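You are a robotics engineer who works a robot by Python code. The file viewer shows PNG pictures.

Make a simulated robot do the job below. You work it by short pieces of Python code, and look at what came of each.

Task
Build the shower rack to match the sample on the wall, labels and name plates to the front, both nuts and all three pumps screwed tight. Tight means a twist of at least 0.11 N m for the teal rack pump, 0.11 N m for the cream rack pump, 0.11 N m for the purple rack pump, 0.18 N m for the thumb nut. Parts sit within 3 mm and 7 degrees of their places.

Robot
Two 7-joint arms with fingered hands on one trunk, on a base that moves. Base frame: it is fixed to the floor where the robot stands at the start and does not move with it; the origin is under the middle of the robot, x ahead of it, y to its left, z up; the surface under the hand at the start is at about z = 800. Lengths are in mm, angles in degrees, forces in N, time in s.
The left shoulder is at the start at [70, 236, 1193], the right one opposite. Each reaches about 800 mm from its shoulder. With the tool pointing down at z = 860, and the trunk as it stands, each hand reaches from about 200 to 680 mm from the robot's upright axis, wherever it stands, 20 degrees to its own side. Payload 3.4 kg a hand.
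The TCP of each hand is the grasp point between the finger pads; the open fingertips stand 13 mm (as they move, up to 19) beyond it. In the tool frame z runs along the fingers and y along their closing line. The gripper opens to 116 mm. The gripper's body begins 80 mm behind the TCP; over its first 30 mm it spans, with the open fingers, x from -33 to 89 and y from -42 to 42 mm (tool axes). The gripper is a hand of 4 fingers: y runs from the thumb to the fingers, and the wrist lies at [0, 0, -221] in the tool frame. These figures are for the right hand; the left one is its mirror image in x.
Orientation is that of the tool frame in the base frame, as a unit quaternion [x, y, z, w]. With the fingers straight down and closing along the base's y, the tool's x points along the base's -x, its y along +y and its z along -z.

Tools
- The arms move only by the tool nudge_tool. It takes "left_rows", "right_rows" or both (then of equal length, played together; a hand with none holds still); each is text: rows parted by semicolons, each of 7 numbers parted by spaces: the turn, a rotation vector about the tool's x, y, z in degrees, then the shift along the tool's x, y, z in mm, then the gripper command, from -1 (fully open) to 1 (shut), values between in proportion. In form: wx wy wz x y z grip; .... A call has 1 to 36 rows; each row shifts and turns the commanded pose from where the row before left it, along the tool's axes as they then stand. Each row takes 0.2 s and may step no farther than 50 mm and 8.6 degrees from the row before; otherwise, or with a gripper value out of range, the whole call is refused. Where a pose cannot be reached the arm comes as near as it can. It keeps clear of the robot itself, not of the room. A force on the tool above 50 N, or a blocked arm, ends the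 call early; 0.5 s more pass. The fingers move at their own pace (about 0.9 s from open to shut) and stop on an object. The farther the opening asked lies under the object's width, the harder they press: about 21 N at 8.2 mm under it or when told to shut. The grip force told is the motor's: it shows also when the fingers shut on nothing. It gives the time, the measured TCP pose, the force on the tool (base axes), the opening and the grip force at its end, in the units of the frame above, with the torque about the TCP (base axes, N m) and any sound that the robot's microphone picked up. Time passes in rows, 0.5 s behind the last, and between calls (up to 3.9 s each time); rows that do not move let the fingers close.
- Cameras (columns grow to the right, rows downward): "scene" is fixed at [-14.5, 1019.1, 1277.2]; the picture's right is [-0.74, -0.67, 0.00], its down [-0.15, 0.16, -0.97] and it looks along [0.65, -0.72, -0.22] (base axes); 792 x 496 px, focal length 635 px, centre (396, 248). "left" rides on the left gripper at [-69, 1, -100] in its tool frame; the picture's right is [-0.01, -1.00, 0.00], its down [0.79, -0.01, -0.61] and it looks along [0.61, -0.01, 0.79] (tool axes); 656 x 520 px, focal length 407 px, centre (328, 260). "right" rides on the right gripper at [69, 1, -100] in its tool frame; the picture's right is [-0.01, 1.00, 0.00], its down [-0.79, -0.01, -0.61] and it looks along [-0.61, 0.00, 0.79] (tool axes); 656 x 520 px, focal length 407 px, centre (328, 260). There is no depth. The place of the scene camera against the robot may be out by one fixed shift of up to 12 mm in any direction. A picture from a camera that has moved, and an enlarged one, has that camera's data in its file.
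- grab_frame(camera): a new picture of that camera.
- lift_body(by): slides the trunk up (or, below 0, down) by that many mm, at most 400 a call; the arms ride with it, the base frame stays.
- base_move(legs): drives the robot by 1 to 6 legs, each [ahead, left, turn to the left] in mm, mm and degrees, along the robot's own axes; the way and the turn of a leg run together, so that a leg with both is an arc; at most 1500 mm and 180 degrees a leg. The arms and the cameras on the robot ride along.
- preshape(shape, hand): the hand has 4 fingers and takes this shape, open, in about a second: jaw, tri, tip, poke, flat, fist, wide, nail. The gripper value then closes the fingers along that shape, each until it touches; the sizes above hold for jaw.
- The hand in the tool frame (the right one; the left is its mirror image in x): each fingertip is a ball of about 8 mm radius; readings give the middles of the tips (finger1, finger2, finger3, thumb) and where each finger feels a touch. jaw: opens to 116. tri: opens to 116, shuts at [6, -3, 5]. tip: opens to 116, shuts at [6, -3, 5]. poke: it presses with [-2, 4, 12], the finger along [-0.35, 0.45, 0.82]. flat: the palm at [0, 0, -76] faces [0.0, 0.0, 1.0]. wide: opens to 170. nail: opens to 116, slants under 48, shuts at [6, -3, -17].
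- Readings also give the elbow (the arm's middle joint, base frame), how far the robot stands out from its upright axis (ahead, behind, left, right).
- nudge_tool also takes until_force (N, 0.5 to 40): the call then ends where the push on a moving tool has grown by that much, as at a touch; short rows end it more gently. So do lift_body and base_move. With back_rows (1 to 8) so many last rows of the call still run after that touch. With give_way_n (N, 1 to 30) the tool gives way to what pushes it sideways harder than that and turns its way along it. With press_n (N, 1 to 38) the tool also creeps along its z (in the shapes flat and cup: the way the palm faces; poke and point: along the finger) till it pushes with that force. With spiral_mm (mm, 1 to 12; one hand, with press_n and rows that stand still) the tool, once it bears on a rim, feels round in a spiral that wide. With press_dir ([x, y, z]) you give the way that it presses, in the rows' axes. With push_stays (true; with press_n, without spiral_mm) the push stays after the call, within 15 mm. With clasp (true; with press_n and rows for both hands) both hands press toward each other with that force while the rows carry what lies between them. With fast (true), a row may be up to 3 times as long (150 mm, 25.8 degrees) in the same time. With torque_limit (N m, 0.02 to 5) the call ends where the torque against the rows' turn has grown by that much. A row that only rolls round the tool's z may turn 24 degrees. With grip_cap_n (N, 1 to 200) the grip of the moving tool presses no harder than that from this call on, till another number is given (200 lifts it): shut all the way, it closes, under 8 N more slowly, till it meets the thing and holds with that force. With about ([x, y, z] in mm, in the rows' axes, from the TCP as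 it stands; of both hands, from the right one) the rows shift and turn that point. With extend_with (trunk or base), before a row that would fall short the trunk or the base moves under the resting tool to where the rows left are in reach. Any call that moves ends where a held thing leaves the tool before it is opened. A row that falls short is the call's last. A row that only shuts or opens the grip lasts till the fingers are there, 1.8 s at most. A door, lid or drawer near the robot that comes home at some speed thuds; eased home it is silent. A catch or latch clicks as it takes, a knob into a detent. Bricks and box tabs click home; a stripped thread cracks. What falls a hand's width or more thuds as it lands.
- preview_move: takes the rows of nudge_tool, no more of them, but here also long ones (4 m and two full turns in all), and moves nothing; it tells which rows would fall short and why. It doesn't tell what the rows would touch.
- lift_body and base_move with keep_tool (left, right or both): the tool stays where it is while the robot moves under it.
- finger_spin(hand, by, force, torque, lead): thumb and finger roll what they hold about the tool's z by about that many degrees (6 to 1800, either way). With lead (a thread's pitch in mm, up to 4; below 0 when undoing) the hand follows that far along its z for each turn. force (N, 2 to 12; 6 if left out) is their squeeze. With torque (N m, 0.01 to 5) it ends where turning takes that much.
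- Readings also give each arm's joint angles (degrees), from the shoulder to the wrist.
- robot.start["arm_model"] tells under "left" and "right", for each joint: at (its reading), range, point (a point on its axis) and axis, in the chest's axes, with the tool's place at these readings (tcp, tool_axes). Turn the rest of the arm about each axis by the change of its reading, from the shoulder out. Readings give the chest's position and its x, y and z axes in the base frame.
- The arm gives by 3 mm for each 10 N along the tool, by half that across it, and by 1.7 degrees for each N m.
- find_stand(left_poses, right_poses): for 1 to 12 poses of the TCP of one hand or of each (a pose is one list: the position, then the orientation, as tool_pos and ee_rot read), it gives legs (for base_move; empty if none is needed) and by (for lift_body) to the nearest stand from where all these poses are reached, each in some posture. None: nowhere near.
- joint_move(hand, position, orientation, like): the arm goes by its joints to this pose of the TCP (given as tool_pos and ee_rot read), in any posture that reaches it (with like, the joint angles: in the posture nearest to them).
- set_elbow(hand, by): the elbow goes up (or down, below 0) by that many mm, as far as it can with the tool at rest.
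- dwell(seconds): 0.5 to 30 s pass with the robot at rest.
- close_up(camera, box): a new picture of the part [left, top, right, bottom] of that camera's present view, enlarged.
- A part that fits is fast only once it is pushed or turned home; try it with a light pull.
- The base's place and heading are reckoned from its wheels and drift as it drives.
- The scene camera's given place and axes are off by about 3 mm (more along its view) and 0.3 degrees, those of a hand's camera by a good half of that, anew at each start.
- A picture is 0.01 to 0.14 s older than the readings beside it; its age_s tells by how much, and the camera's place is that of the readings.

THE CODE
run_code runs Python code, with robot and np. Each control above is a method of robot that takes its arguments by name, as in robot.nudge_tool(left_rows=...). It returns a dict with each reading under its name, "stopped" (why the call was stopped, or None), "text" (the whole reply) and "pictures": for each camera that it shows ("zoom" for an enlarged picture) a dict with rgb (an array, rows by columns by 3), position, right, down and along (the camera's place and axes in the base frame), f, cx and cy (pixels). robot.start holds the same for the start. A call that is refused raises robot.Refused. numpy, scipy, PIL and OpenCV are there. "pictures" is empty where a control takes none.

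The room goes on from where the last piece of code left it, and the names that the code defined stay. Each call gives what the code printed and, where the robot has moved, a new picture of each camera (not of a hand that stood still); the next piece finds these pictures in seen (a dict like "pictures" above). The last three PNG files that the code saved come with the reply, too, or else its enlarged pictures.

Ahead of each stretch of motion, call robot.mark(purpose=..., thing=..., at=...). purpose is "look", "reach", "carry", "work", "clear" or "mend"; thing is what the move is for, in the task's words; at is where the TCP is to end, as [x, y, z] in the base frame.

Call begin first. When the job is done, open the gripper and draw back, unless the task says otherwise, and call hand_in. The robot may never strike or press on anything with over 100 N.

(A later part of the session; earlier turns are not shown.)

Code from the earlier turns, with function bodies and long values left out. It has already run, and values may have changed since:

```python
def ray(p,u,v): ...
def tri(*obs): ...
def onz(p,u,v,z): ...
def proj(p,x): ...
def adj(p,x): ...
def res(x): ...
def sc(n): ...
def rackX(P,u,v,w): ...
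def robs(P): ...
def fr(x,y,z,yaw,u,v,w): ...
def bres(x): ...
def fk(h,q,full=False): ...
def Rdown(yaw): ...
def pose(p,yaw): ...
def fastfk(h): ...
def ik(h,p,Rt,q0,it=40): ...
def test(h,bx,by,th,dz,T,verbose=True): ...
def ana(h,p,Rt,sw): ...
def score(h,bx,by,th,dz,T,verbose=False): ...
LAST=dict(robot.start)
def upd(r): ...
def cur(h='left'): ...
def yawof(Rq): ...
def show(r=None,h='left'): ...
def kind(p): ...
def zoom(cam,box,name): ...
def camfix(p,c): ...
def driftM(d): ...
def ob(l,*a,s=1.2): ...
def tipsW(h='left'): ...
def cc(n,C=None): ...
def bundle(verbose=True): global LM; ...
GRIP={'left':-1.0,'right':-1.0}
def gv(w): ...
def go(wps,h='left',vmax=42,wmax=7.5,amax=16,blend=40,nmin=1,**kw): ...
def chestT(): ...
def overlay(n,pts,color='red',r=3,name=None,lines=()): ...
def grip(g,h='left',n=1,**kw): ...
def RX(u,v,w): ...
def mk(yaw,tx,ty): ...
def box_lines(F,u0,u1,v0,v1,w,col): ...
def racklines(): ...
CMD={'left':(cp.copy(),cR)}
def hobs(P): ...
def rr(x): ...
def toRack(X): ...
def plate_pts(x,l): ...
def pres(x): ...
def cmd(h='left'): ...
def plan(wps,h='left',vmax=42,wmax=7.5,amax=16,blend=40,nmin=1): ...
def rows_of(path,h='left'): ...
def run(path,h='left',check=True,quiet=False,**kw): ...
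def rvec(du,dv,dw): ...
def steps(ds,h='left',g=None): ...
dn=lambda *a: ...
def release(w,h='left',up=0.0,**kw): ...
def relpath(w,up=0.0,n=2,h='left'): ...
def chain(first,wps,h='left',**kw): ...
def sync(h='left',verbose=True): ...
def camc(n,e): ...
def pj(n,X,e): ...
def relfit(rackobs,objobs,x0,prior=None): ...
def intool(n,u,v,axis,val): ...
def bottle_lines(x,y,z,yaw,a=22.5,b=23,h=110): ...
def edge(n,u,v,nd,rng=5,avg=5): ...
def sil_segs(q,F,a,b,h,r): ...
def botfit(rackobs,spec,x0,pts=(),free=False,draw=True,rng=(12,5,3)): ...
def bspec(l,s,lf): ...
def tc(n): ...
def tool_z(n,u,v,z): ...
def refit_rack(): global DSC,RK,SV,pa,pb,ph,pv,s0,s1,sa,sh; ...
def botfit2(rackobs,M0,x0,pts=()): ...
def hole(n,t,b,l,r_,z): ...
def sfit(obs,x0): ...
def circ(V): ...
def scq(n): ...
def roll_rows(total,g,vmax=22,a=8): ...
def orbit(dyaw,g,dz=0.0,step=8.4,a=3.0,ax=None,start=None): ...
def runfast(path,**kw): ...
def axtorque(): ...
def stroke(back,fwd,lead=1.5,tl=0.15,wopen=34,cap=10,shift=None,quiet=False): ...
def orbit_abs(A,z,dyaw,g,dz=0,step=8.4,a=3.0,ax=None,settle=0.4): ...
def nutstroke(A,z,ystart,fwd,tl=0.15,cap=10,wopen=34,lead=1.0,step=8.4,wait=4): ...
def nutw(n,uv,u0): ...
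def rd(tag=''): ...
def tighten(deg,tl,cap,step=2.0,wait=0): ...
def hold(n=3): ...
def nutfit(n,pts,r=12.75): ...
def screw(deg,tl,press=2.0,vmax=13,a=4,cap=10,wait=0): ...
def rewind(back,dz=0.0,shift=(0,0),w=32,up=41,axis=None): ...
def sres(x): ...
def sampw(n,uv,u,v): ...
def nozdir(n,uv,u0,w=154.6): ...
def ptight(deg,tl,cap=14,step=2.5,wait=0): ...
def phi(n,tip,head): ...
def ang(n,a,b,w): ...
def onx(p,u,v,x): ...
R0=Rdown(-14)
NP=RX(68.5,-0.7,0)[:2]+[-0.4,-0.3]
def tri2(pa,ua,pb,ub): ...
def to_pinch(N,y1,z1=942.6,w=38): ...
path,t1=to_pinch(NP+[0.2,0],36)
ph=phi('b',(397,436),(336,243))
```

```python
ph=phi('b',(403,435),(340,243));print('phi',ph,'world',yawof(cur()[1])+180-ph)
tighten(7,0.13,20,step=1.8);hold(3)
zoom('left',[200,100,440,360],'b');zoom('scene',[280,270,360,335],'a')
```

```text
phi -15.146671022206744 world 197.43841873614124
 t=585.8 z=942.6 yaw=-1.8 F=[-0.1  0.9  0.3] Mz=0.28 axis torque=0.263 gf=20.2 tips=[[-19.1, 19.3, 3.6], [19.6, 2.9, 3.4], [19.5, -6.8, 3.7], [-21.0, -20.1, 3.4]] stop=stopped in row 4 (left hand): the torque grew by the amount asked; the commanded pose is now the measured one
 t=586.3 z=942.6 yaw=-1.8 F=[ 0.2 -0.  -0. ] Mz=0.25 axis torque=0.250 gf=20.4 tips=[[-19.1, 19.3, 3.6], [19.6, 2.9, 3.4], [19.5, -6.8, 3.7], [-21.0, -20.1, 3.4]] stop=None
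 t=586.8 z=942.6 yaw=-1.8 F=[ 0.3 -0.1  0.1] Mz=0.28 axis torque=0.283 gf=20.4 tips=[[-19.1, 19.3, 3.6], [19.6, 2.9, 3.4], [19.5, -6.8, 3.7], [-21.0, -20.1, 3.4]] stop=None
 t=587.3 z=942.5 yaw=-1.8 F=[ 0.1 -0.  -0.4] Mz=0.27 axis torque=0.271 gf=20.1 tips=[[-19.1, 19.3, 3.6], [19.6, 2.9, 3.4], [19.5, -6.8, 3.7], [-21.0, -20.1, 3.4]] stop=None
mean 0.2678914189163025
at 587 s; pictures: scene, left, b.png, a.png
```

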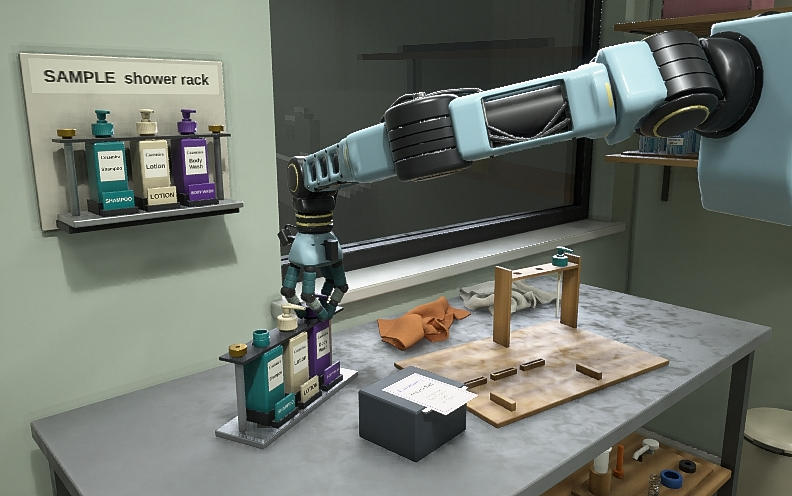

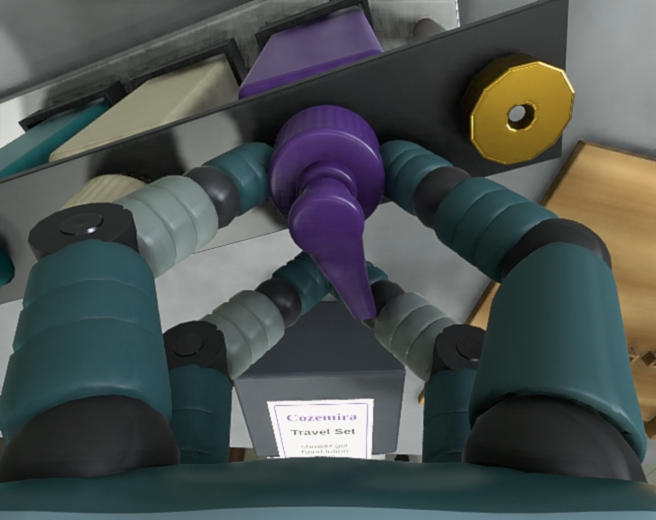

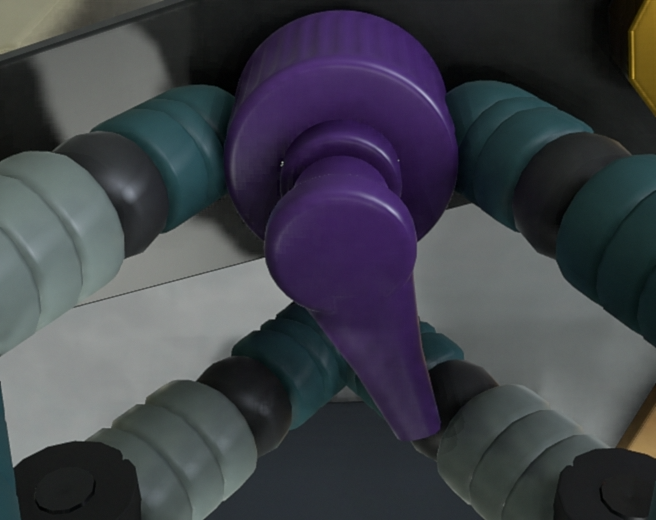

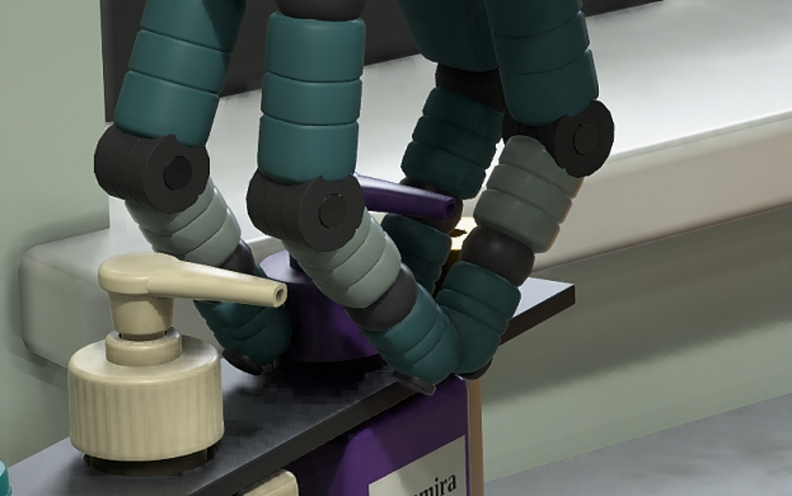

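```python
ph=phi('b',(419,431),(341,243));print('phi',ph,'world',yawof(cur()[1])+180-ph)
CMD['left']=sync();p,Rq=CMD['left']
PT=np.array([583.5,-148.3]);T1=PT+R0.apply([0,3.2,0])[:2]+[-1.0,0]
robot.mark(purpose='clear',thing='purple rack pump',at=(p+[0,0,60]).round(1).tolist())
g=gv(35)
pre=[(p,Rq,g),(p+[0,0,1],Rq,g),(p+[0,0,7],Rq,g),(p+[0,0,22],Rq,g)]
CMD0=CMD['left'];CMD['left']=pre[-1][:2];GRIP['left']=g
path=pre+plan([(np.r_[p[:2],1040],yawof(Rq),g),(np.r_[T1,1050],-14,gv(25)),(np.r_[T1,1006],-14,gv(25))],'left',46,7.5,22,45,1)
CMD['left']=CMD0;GRIP['left']=1.0
print(len(path));print(np.array([q[0] for q in path]).round(0)[-6:])
t=robot.preview_move(left_rows='; '.join(rows_of(path)))['text'];print(t)
if 'every row is in reach' in t:
    robot.mark(purpose='reach',thing='teal rack pump',at=np.r_[T1,964.5].round(1).tolist())
    run(path,check=False)
    zoom('left',[180,40,480,300],'b');zoom('scene',[500,215,600,300],'a');zoom('scene',[270,280,350,340],'c')
```

```text
phi -18.842109132098763 world 197.00837009942876
sync [747.7 366.3 941.6] -1.9 [-0.42, 0.02] was [747.8 365.9 942.6] -1.83 meas [747.8 366.1 942.5] 20
20
[[ 626.  -11. 1047.]
 [ 612.  -54. 1048.]
 [ 599.  -97. 1049.]
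 [ 586. -137. 1046.]
 [ 583. -145. 1022.]
 [ 583. -145. 1006.]]
every row is in reach
left fingertips at the last pose, as now bent (base frame): [[606.0, -131.0, 1002.0], [565.0, -138.0, 1002.0], [563.0, -147.0, 1001.0], [597.0, -169.0, 1002.0]]
t=593.4 stop=None pos=[ 582.6 -143.9 1005.2] yaw=-13.89 tilt=(0.16,0.33) F=[-0.4, 0.1, -1.2] M=[-0.03, 0.03, -0.01] w=24.4 gf=0.1
  q [73.1, 7.4, -73.2, 58.5, -112.2, 93.3, -27.5] tips [[-18.6, 20.8, 3.9], [19.0, 20.8, 5.0], [19.7, -19.4, 5.0], [-19.6, -19.8, 4.7]] chest [74.8, 89.9, 1294.1]
  >> left joints allow a turn about the tool's z of: [140.0, -210.0] | stops so far: 1
  cmd [ 583.3 -145.2 1006. ] -14.0
at 593 s; pictures: scene, left, b.png, a.png, c.png
```

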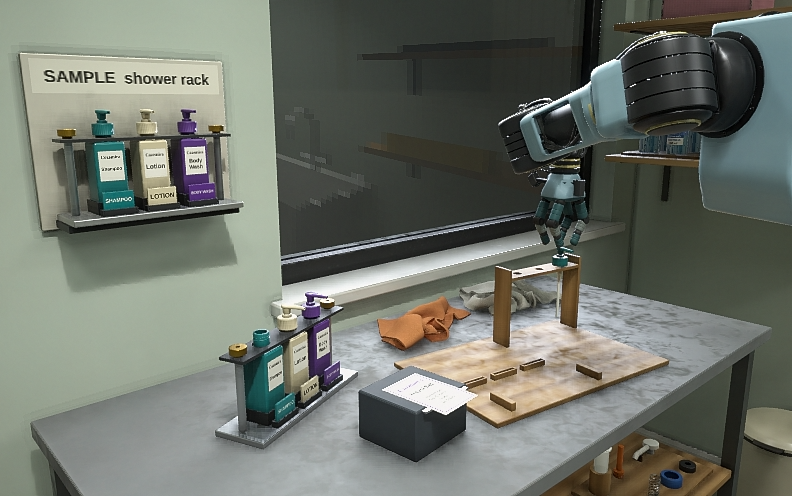

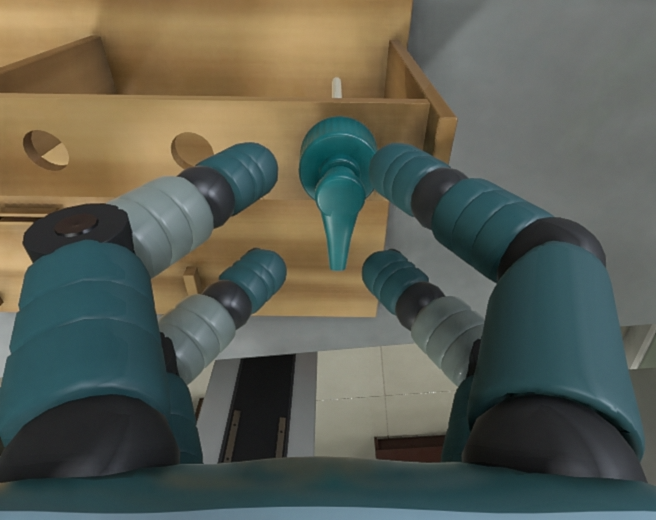

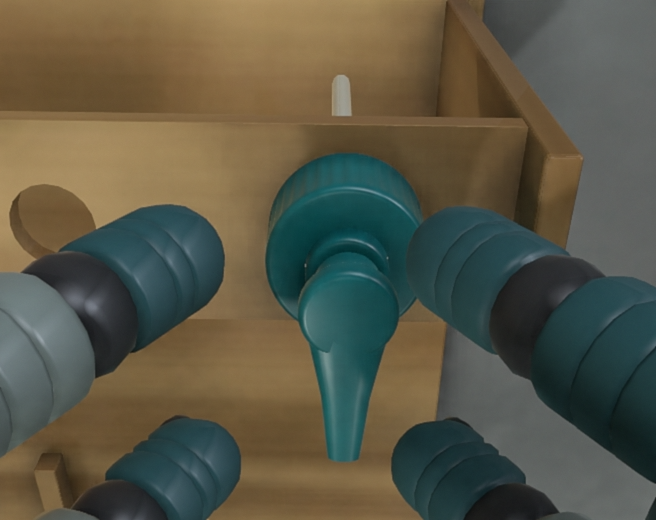

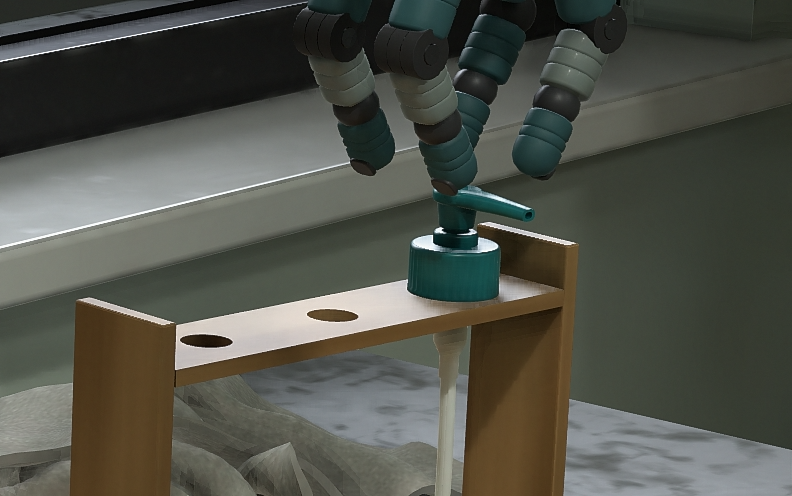

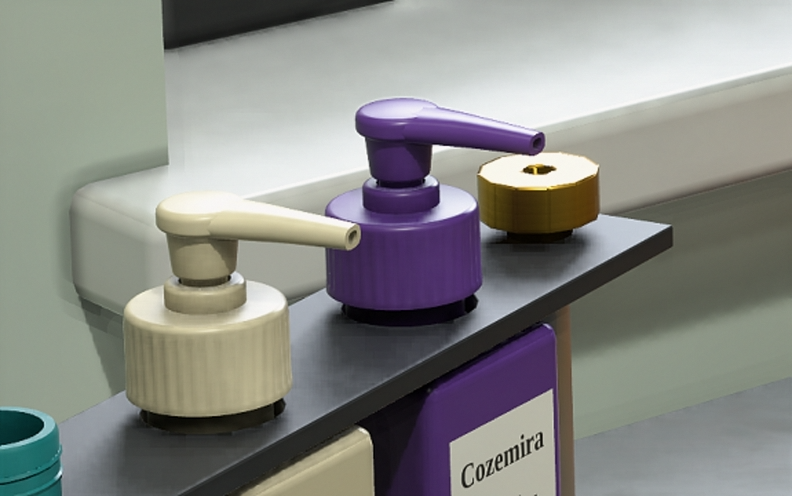

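```python
print('purple nozzle',nozdir('c',(538,143),68.5),'head top',nutw('c',(397,107),68.5),'cream',nutw('c',(199,202),0))
CMD['left']=sync();p,Rq=cur();zt=p[2]
a=tool_z('b',266,258,zt-964.5);bk=tool_z('b',345,186,zt-965);hd=tool_z('b',348,310,zt-983);print('collar L',a,'back',bk,'head',hd,'tip',tool_z('b',343,455,zt-980))
print('panel inner',tool_z('b',547,157,zt-964))
ax=np.array([bk[0]+15.0,a[1]-15.25,zt-965]);print(ax)
PT=(p+Rq.apply(ax))[:2];print(PT)
T1=PT+R0.apply([0,3.2,0])[:2]
go([(np.r_[T1,999],-14,gv(25)),(np.r_[T1,979],-14,gv(25))],vmax=14,amax=9,blend=4)
zoom('left',[180,80,480,340],'b');zoom('scene',[500,215,600,300],'a')
p,Rq=cur();print('pump in tool',Rq.inv().apply(np.r_[PT,965]-p))
```

```text
purple nozzle (np.float64(197.86842307562472), np.float64(32.184291689887154)) head top [ 68.3   0.4 158.2] cream [ -0.2   0.3 158.1]
sync [ 583.  -145.2 1005.6] -13.98 [0.14, -0.02] was [ 583.3 -145.2 1006. ] -14.0 meas [ 582.6 -143.9 1005.2] 16
collar L [-2.3  9.8 40.7] back [-16.4  -4.7  40.2] head [-1.4 -5.2 22.2] tip [32.6 -5.2 25.2]
panel inner [-21.5 -39.9  41.2]
[-1.4 -5.4 40.2]
[ 582.7 -149.3]
t=594.4 stop=None pos=[ 582.4 -145.5  978.8] yaw=-14.02 tilt=(0.06,0.46) F=[-0.7, -0.8, -0.3] M=[-0.02, -0.01, 0.01] w=24.4 gf=0.2
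  q [71.2, 6.2, -74.5, 55.7, -113.2, 90.3, -28.5] tips [[-18.6, 20.8, 3.9], [19.0, 20.8, 5.0], [19.7, -19.4, 5.0], [-19.6, -19.8, 4.7]] chest [74.8, 89.7, 1294.1]
  >> left joints allow a turn about the tool's z of: [140.0, -210.0] | stops so far: 1
  cmd [ 583.5 -146.2  979. ] -14.0
pump in tool [-1.3 -3.7 13.8]
at 594 s; pictures: scene, left, b.png, a.png
```

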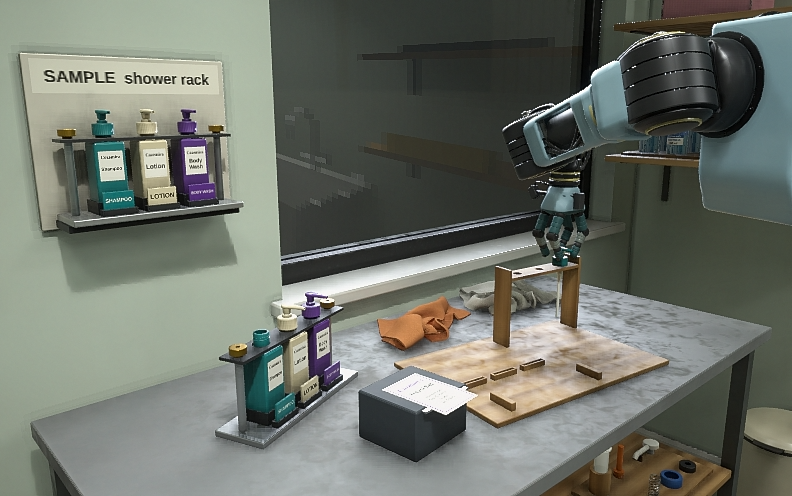

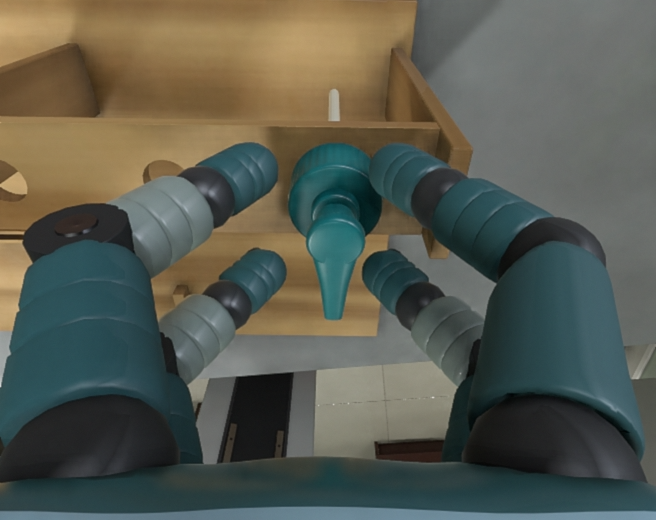

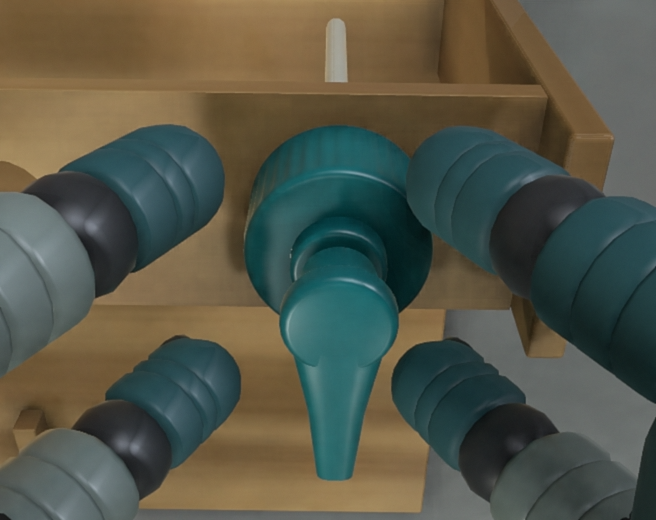

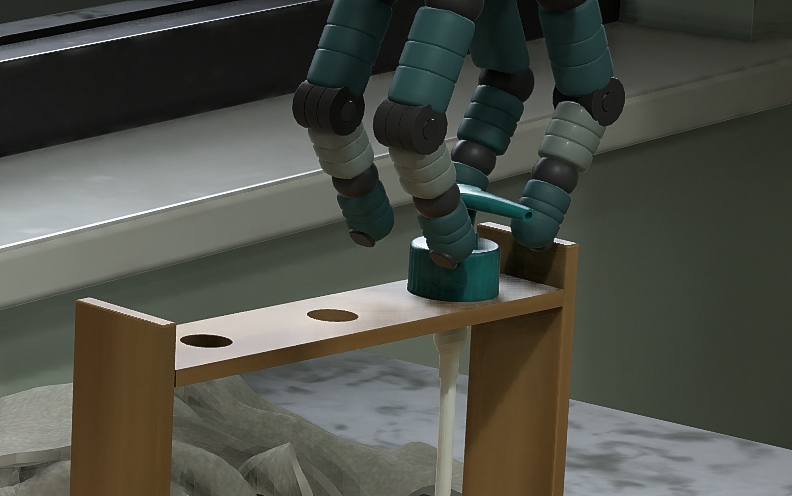

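```python
zt=p[2]
a=tool_z('b',245,245,zt-964.5);b=tool_z('b',432,245,zt-964.5);bk=tool_z('b',339,171,zt-965);print('collar',(a+b)/2,bk[0]+15,'panel',tool_z('b',573,135,zt-964))
c=R0.apply([-1.3,-0.8,0])
r=run(steps([[c[0],c[1],-3],[0,0,-5],[0,0,-4.5],[0,0,-2.5]]),until_force=3)
if not r['stopped']:
    p,Rq=CMD['left'];d=R0.apply([0,-1.0,0])
    path=[(p+d*1.0,Rq,gv(16)),(p+d*2.3,Rq,gv(8)),(p+d*2.6,Rq,1.0)]+[(p+d*2.6,Rq,1.0)]*3
    run(path,grip_cap_n=10,check=False)
zoom('left',[200,130,440,390],'b');zoom('scene',[500,215,600,300],'a')
```

```text
collar [-3.  -3.4 14.3] -0.9976105802822914 panel [-21.6 -38.   14.8]
t=595.7 stop=None pos=[ 584.9 -145.8  963.4] yaw=-13.89 tilt=(0.04,0.34) F=[0.0, -0.6, -0.7] M=[0.0, 0.02, 0.0] w=24.4 gf=0.0
  q [70.3, 5.1, -75.2, 52.9, -113.6, 88.3, -29.8] tips [[-18.6, 20.8, 3.9], [19.0, 20.8, 5.0], [19.7, -19.4, 5.0], [-19.6, -19.8, 4.7]] chest [74.8, 89.8, 1294.1]
  >> left joints allow a turn about the tool's z of: [140.0, -210.0] | stops so far: 1
  cmd [ 584.6 -147.3  964. ] -14.0
t=597.5 stop=None pos=[ 583.7 -149.4  963.5] yaw=-13.89 tilt=(0.04,0.34) F=[-0.2, -0.5, 0.5] M=[0.02, 0.0, 0.02] w=6.5 gf=6.6
  q [70.4, 4.4, -75.3, 52.0, -113.7, 88.1, -29.9] tips [[-18.8, 10.1, 4.3], [19.1, 9.4, 2.6], [18.9, -9.1, 2.6], [-18.7, -8.2, 3.8]] chest [74.8, 89.7, 1294.1]
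  >> left_mean force: [-0.01, -0.1, 0.24] | left_touch: [[-12.7, 8.3, 2.9], [13.9, 6.8, 3.3], [12.5, -7.1, 3.2], [-15.0, -5.0, 4.4]] | right_mean force: [-0.21, -0.24, 0.12] | left joints allow a turn about the tool's z of: [140.0, -210.0] | stops so far: 1
  cmd [ 584.  -149.8  964. ] -14.0
at 598 s; pictures: scene, left, b.png, a.png
```

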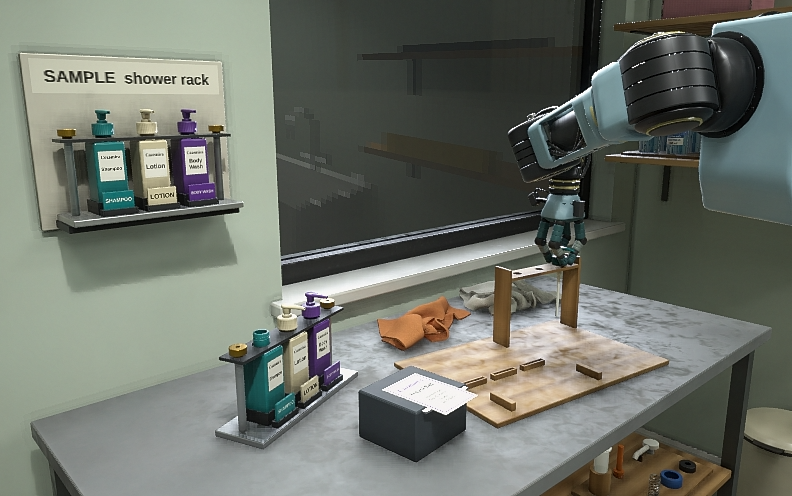

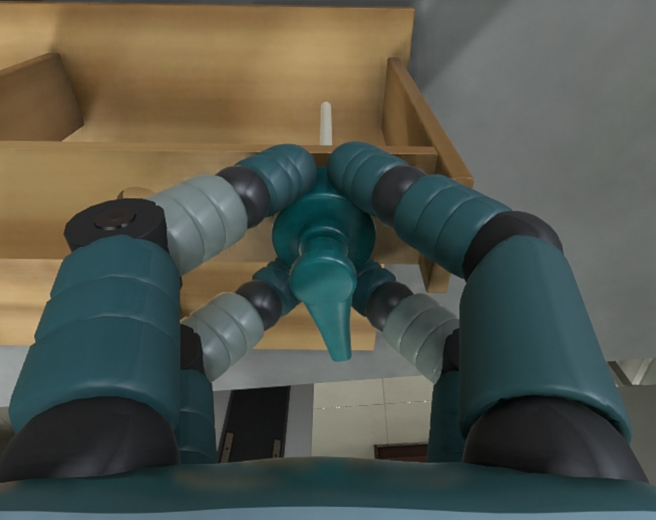

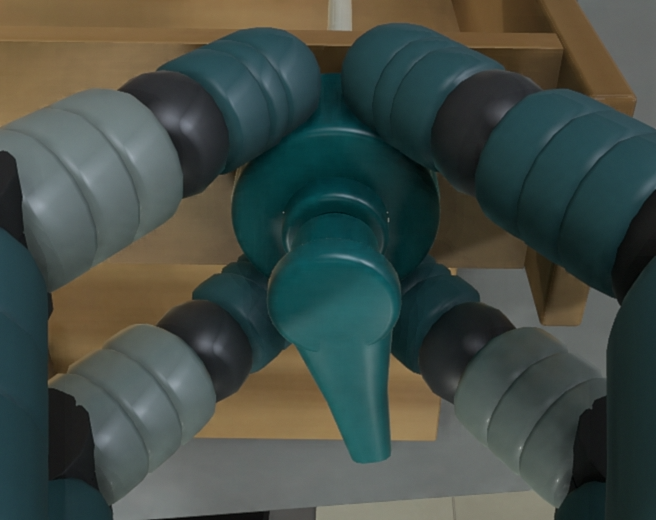

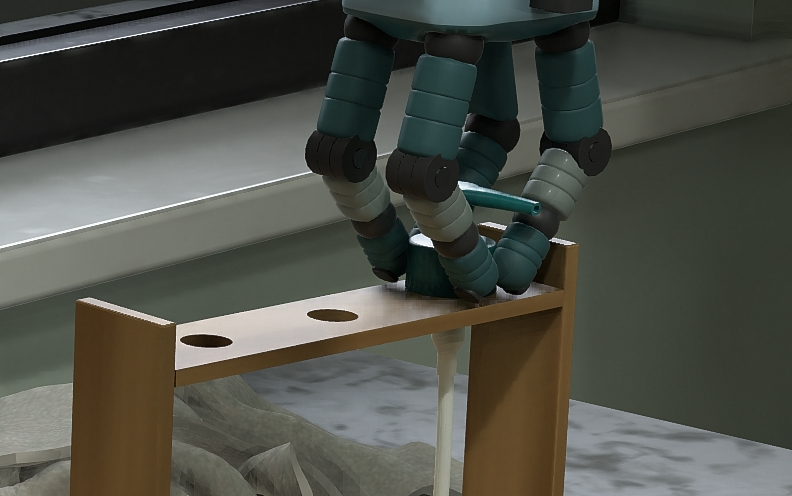

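```python
ph=phi('b',(371,455),(334,298));print('phi',ph)
NT=RX(-67.4,-0.7,0)[:2]+[-0.4,-0.3];print(NT)
yE=20-180+ph+360;print(yE)
CMD['left']=sync();p,Rq=CMD['left'];y0=yawof(Rq)
A=np.r_[p[:2],1127];B=np.r_[NT,1127]
path=[(p+[0,0,4],Rq,1.0)]+plan([(A,y0,1.0),((A+B)/2+[0,0,5],(y0+yE)/2,1.0),(B,yE,1.0),(np.r_[NT,1087],yE,1.0)],'left',45,8.45,16,22,1)
print(len(path));print(np.array([np.r_[q[0],yawof(q[1])] for q in path]).round(0)[[0,1,2,3,4,5,6,-4,-3,-2,-1]])
t=robot.preview_move(left_rows='; '.join(rows_of(path)))['text'];print(t)
if 'every row is in reach' in t:
    robot.mark(purpose='carry',thing='teal rack pump',at=np.r_[NT,950].round(1).tolist())
    run(path,check=False)
    zoom('left',[200,40,440,390],'b');zoom('scene',[215,235,315,350],'a')
```

```text
phi -9.564243352204922
[727.9 495.6]
190.43575664779507
sync [ 584.1 -149.6  964.1] -13.98 [0.32, 0.11] was [ 584.  -149.8  964. ] -14.0 meas [ 583.7 -149.4  963.5] 16
33
[[ 584. -150.  968.  -14.]
 [ 584. -150.  980.  -14.]
 [ 584. -150. 1011.  -14.]
 [ 584. -150. 1054.  -14.]
 [ 584. -150. 1098.  -14.]
 [ 586. -141. 1126.  -11.]
 [ 592. -115. 1128.   -3.]
 [ 724.  478. 1127. -175.]
 [ 728.  494. 1119. -170.]
 [ 728.  496. 1099. -170.]
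 [ 728.  496. 1087. -170.]]
every row is in reach
left fingertips at the last pose, as now bent (base frame): [[712.0, 482.0, 1081.0], [749.0, 490.0, 1082.0], [746.0, 508.0, 1082.0], [708.0, 500.0, 1081.0]]
t=605.4 stop=None pos=[ 728.8  494.8 1085.7] yaw=-169.45 tilt=(-0.36,0.20) F=[0.1, 0.3, -0.5] M=[0.0, -0.01, -0.03] w=6.1 gf=9.7
  q [69.1, 84.1, -63.5, 58.2, -95.0, 94.0, 102.6] tips [[-18.5, 8.3, 3.3], [19.1, 9.4, 2.6], [18.7, -7.7, 2.4], [-20.4, -7.5, 2.9]] chest [74.7, 91.0, 1297.0]
  >> left_touch: [[-14.4, 5.7, 2.4], [14.6, 6.1, 3.4], [14.2, -5.4, 2.6], [-14.8, -5.9, 2.5]] | left joints allow a turn about the tool's z of: [270.0, -70.0] | stops so far: 1
  cmd [ 727.9  495.6 1087. ] -169.56
at 605 s; pictures: scene, left, b.png, a.png
```

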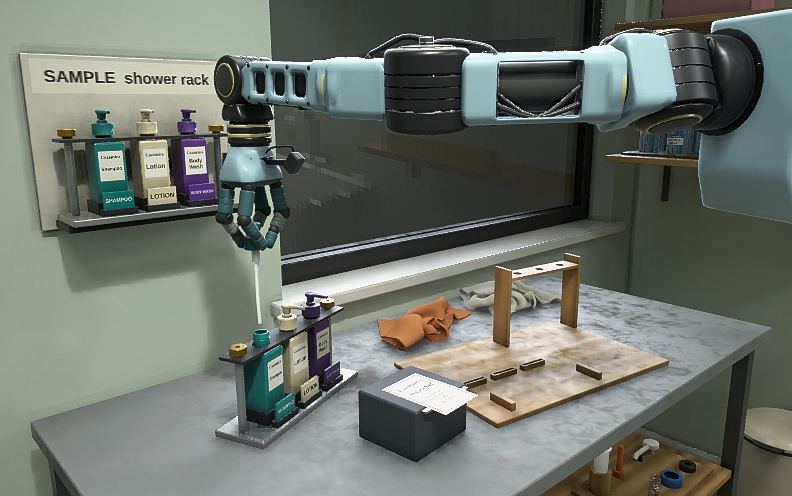

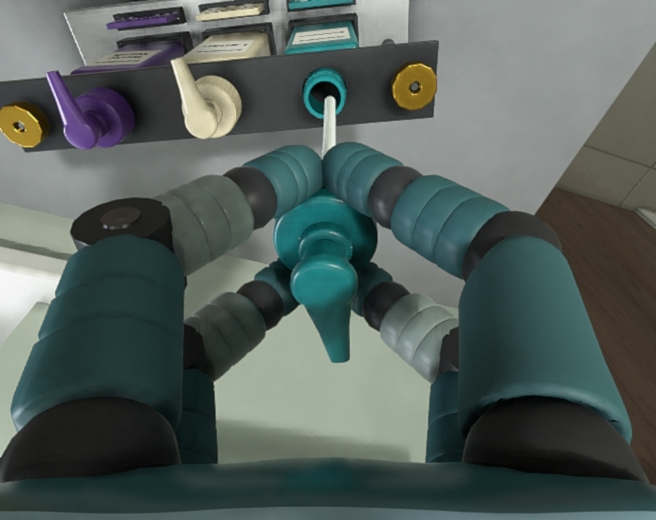

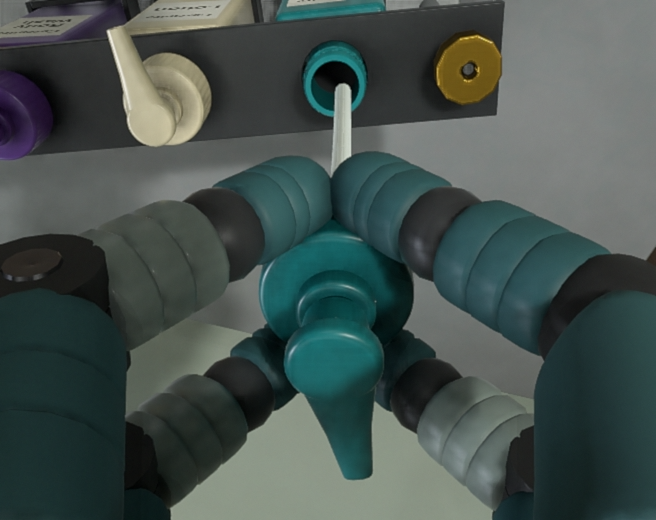

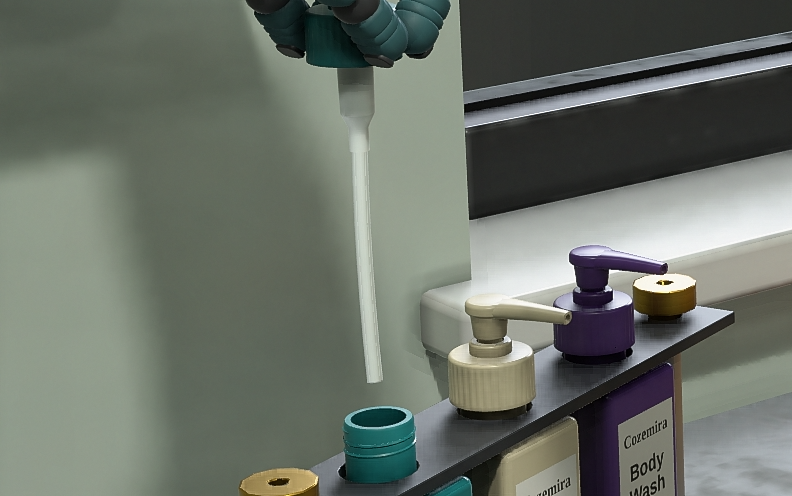

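```python
E,e=tri2(cc('b'),(343,89),scq('a'),(374,381));N,e2=tri2(cc('b'),(335,85),scq('a'),(379,418))
print('tube end',E,toRack(E),e,'neck',N,toRack(N),e2,'TCP',cur()[0],toRack(cur()[0]))
ph=phi('b',(357,473),(334,358));print('phi',ph)
if np.linalg.norm((E-N)[:2])<4.5:
    yE=20.5-180+ph
    go([(np.r_[NT,971],yE,1.0)],vmax=26,amax=9)
    F=np.array(LAST['left_force'])
    if np.linalg.norm(F)<2.5:
        r=run(steps(dn(5,5,4,3,2,1.2,1.2,1,1,1,1,1)),until_force=2.5)
    zoom('left',[200,130,440,390],'b');zoom('scene',[220,290,310,365],'a')
```

```text
tube end [724.9 498.5 960. ] [-70.9  -3.2 149.9] 1.3893487746509885 neck [727.8 495.8 945.2] [-67.5  -1.2 135.2] 0.497023477929869 TCP [ 728.8  494.8 1085.7] [-66.2  -0.6 275.7]
phi -8.200307555664644
t=607.3 stop=None pos=[726.8 494.4 969.7] yaw=-167.94 tilt=(-0.31,-0.38) F=[-0.1, -0.6, 0.4] M=[0.0, 0.02, 0.01] w=6.0 gf=10.1
  q [55.4, 80.0, -69.0, 52.7, -86.2, 76.2, 101.8] tips [[-18.5, 8.3, 3.3], [18.7, 8.2, 2.7], [18.7, -7.7, 2.4], [-19.8, -6.1, 1.8]] chest [74.7, 91.1, 1297.0]
  >> left_touch: [[-14.3, 4.9, 3.8], [14.0, 5.4, 2.1], [13.8, -6.2, 3.3], [-14.2, -5.3, 1.6]] | left joints allow a turn about the tool's z of: [270.0, -70.0] | stops so far: 1
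  cmd [727.9 495.6 971. ] -167.7
t=609.6 stop=stopped in row 9 (left hand): the force on the tool changed by as much as was asked; the commanded pose now lies on the row's line, as far along as the tool got pos=[728.5 495.7 950.1] yaw=-167.94 tilt=(-0.19,-0.37) F=[-0.1, 0.9, 2.2] M=[0.0, -0.05, -0.01] w=6.0 gf=10.0
  q [53.4, 78.0, -69.5, 50.2, -85.2, 73.5, 100.8] tips [[-18.5, 8.3, 3.3], [18.7, 8.2, 2.7], [18.7, -7.7, 2.4], [-19.8, -6.1, 1.8]] chest [74.6, 90.9, 1297.0]
  >> left_touch: [[-14.3, 5.2, 3.7], [14.0, 5.7, 3.3], [13.4, -6.3, 2.5], [-15.2, -4.7, 1.2]] | left joints allow a turn about the tool's z of: [270.0, -70.0] | stops so far: 1 | stopped in row 9 (left hand): the force on the tool changed by as much as was asked; the commanded pose now lies on the row's line, as far along as the tool got
  cmd [728.5 495.7 950.1] -167.94
at 610 s; pictures: scene, left, b.png, a.png
```

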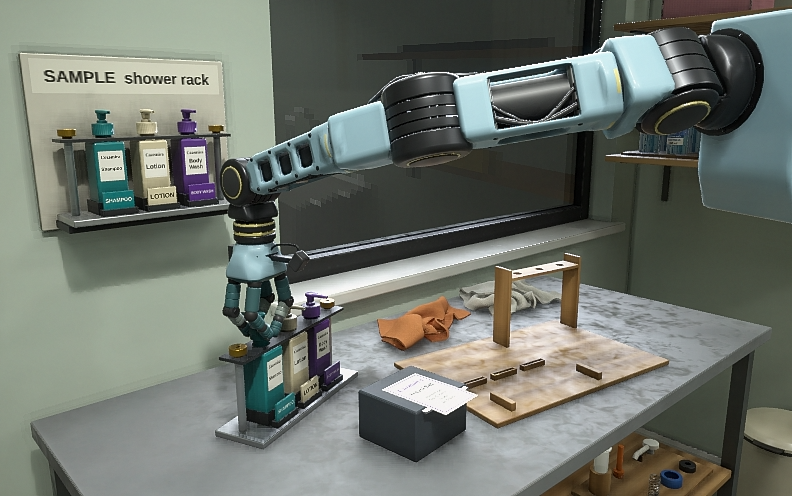

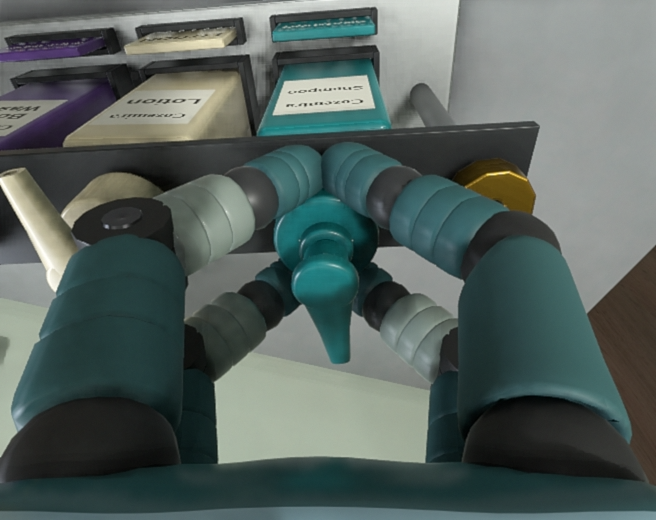

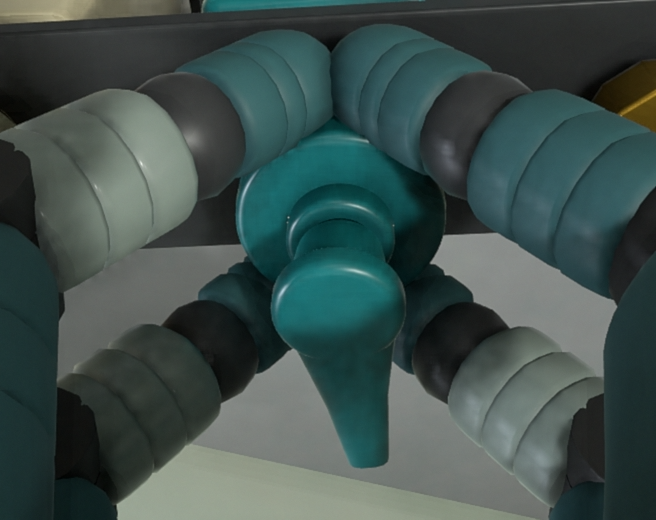

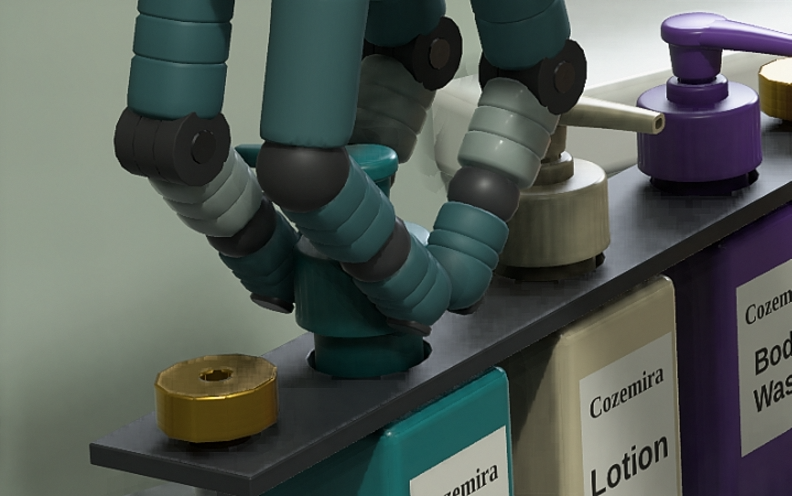

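```python
hw=nutw('a',(362,153),-67.4);ph=phi('b',(367,460),(338,305));print('head top',hw,'phi',ph,'world',yawof(cur()[1])+180-ph)
if 161<hw[2]<165.5:
    robot.mark(purpose='work',thing='teal rack pump',at=np.r_[NT,947].round(1).tolist())
    r=screw(267,0.11)
    zoom('left',[200,130,440,390],'b');zoom('scene',[220,290,310,365],'a')
```

```text
head top [-67.2  -0.3 164.3] phi -7.755941839010245 world 19.816692375983006
t=614.8 stop=None pos=[727.4 495.7 946.4] yaw=-74.63 tilt=(-0.43,0.19) F=[0.4, 1.1, 2.6] M=[0.04, -0.03, 0.04] w=5.9 gf=9.9
  q [48.6, 77.1, -62.9, 49.8, -88.1, 74.4, -165.5] tips [[-18.5, 8.3, 3.3], [18.7, 8.2, 2.7], [18.7, -7.7, 2.4], [-19.8, -6.1, 1.8]] chest [74.3, 91.0, 1297.0]
  >> left_touch: [[-15.5, 4.8, 3.5], [12.7, 4.0, 3.0], [14.3, -5.8, 2.9], [-14.7, -5.5, 1.9]] | left joints allow a turn about the tool's z of: [0.0, -330.0] | stops so far: 1
at 615 s; pictures: scene, left, b.png, a.png
```

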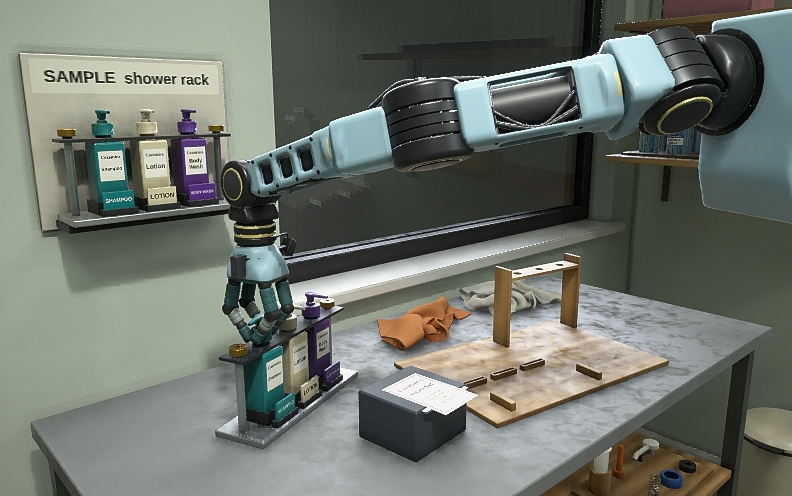

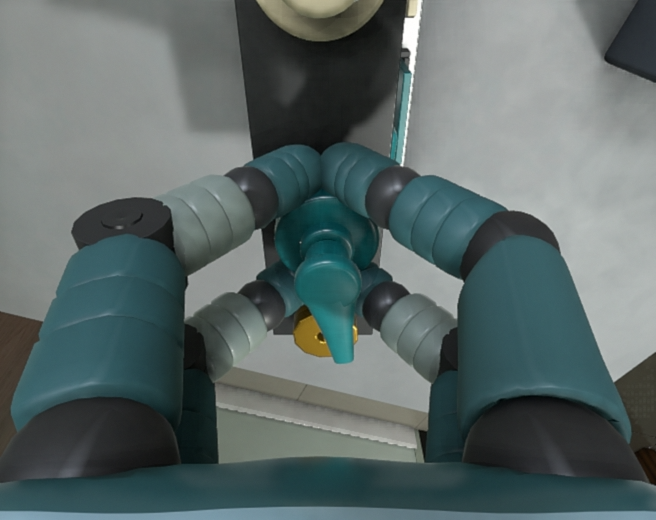

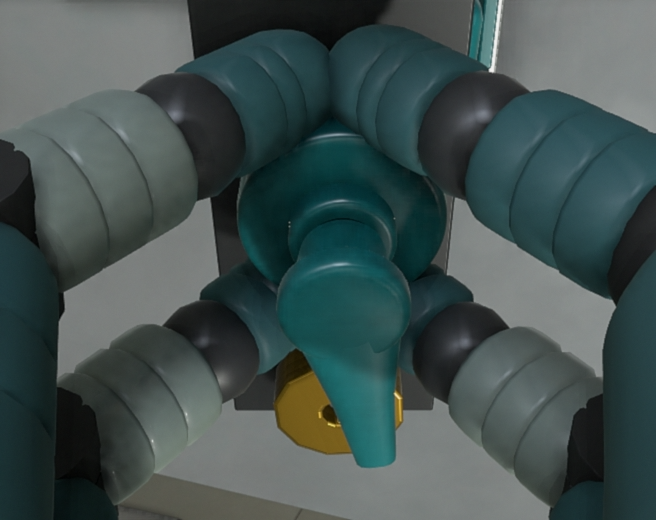

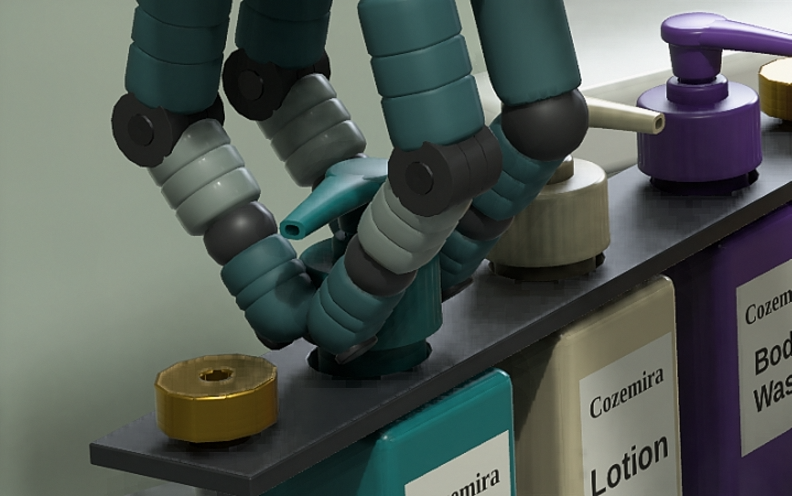

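```python
ph=phi('b',(375,460),(344,305));print('phi',ph,'world',yawof(cur()[1])+180-ph)
CMD['left']=sync();z0=CMD['left'][0][2]
robot.mark(purpose='work',thing='teal rack pump',at=np.r_[NT,944].round(1).tolist())
rewind(272-ph,dz=944.6-z0,axis=NT,up=40)
zoom('left',[200,130,480,390],'b');zoom('scene',[220,290,310,365],'a')
```

```text
phi -8.548108817231972 world 113.91511072446863
sync [727.9 495.3 945.2] -74.54 [-0.34, -0.05] was [727.9 495.3 945.2] -74.54 meas [727.4 495.7 946.4] 16
t=620.6 stop=None pos=[727.7 495.4 945. ] yaw=-153.99 tilt=(-0.11,-0.03) F=[-0.2, 0.2, -0.8] M=[0.0, -0.03, 0.02] w=33.4 gf=0.0
  q [46.3, 77.1, -60.7, 50.1, -88.3, 73.8, 114.9] tips [[-19.3, 24.0, 5.3], [18.9, 23.5, 5.2], [19.4, -24.5, 3.9], [-19.1, -24.0, 3.9]] chest [74.8, 93.0, 1299.6]
  >> left joints allow a turn about the tool's z of: [280.0, -50.0] | stops so far: 1
at 621 s; pictures: scene, left, b.png, a.png
```

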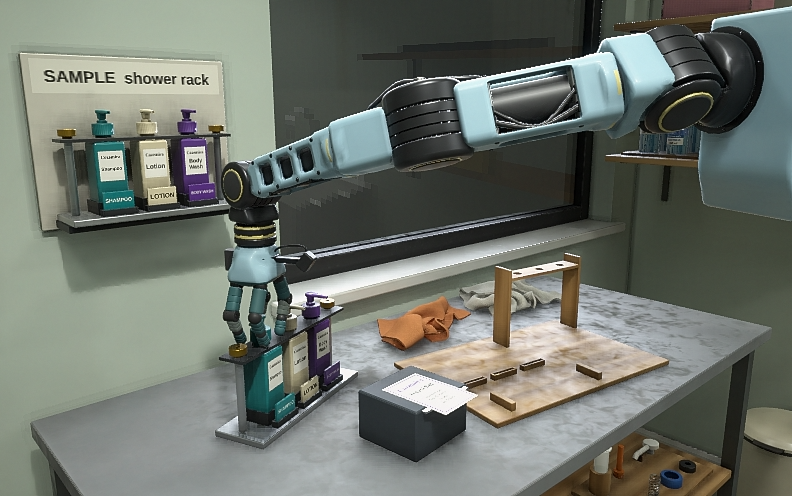

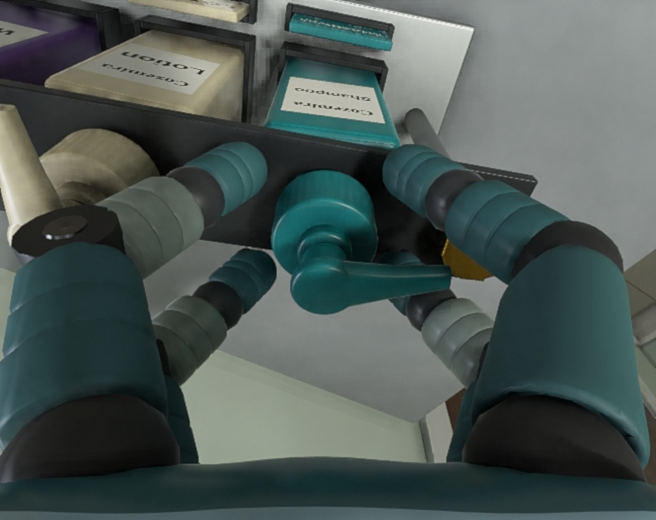

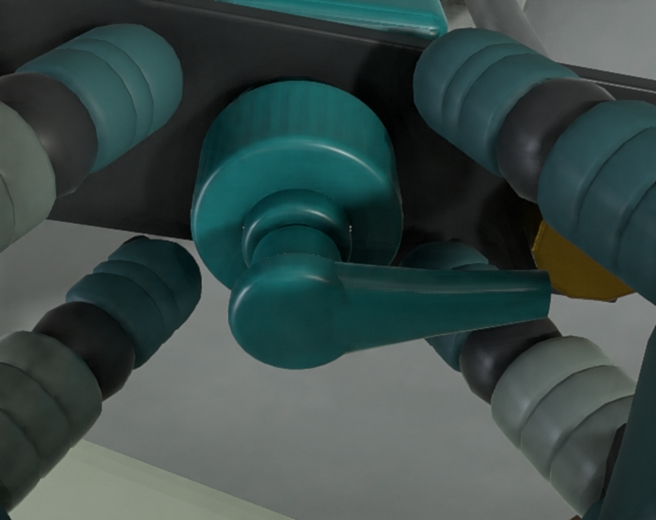

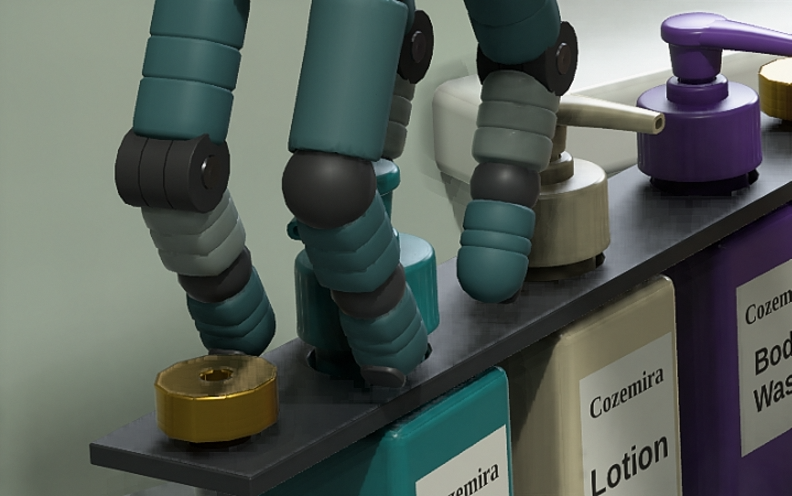

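```python
print('phi',phi('b',(546,294),(290,310)))
grip(1.0,n=4,grip_cap_n=10)
r=screw(270,0.12)
zoom('left',[200,130,480,390],'b');zoom('scene',[220,290,310,365],'a')
```

```text
phi -90.78125807522966
t=622.8 stop=None pos=[728.  495.  944.6] yaw=-153.98 tilt=(-0.03,0.11) F=[0.3, -0.6, -0.2] M=[0.0, -0.03, -0.06] w=8.4 gf=6.9
  q [46.3, 77.1, -60.7, 50.2, -88.3, 73.7, 115.0] tips [[-18.4, 9.6, 3.8], [19.8, 9.1, 4.8], [18.8, -10.5, 4.9], [-19.5, -10.5, 4.4]] chest [75.0, 93.1, 1299.5]
  >> left_mean force: [0.05, -0.01, 0.2] | left_touch: [[-12.8, 5.5, 4.3], [13.6, 5.4, 3.9], [14.0, -8.9, 4.1], [-14.0, -6.6, 4.5]] | right_mean force: [0.15, 0.04, -0.15] | left joints allow a turn about the tool's z of: [280.0, -50.0] | stops so far: 1
t=628.3 stop=None pos=[727.8 495.8 941.2] yaw=-63.85 tilt=(0.00,0.00) F=[1.9, 0.3, 0.8] M=[0.04, 0.02, 0.06] w=7.6 gf=10.2
  q [43.6, 76.2, -56.8, 49.4, -89.5, 74.1, -155.2] tips [[-19.1, 8.1, 3.4], [19.0, 7.5, 2.8], [19.6, -8.9, 3.2], [-19.2, -9.0, 3.6]] chest [75.2, 93.0, 1299.5]
  >> left_touch: [[-13.4, 6.7, 3.4], [14.0, 5.7, 2.9], [14.5, -7.1, 2.6], [-14.9, -5.7, 3.2]] | left joints allow a turn about the tool's z of: [10.0, -320.0] | stops so far: 1
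at 628 s; pictures: scene, left, b.png, a.png
```

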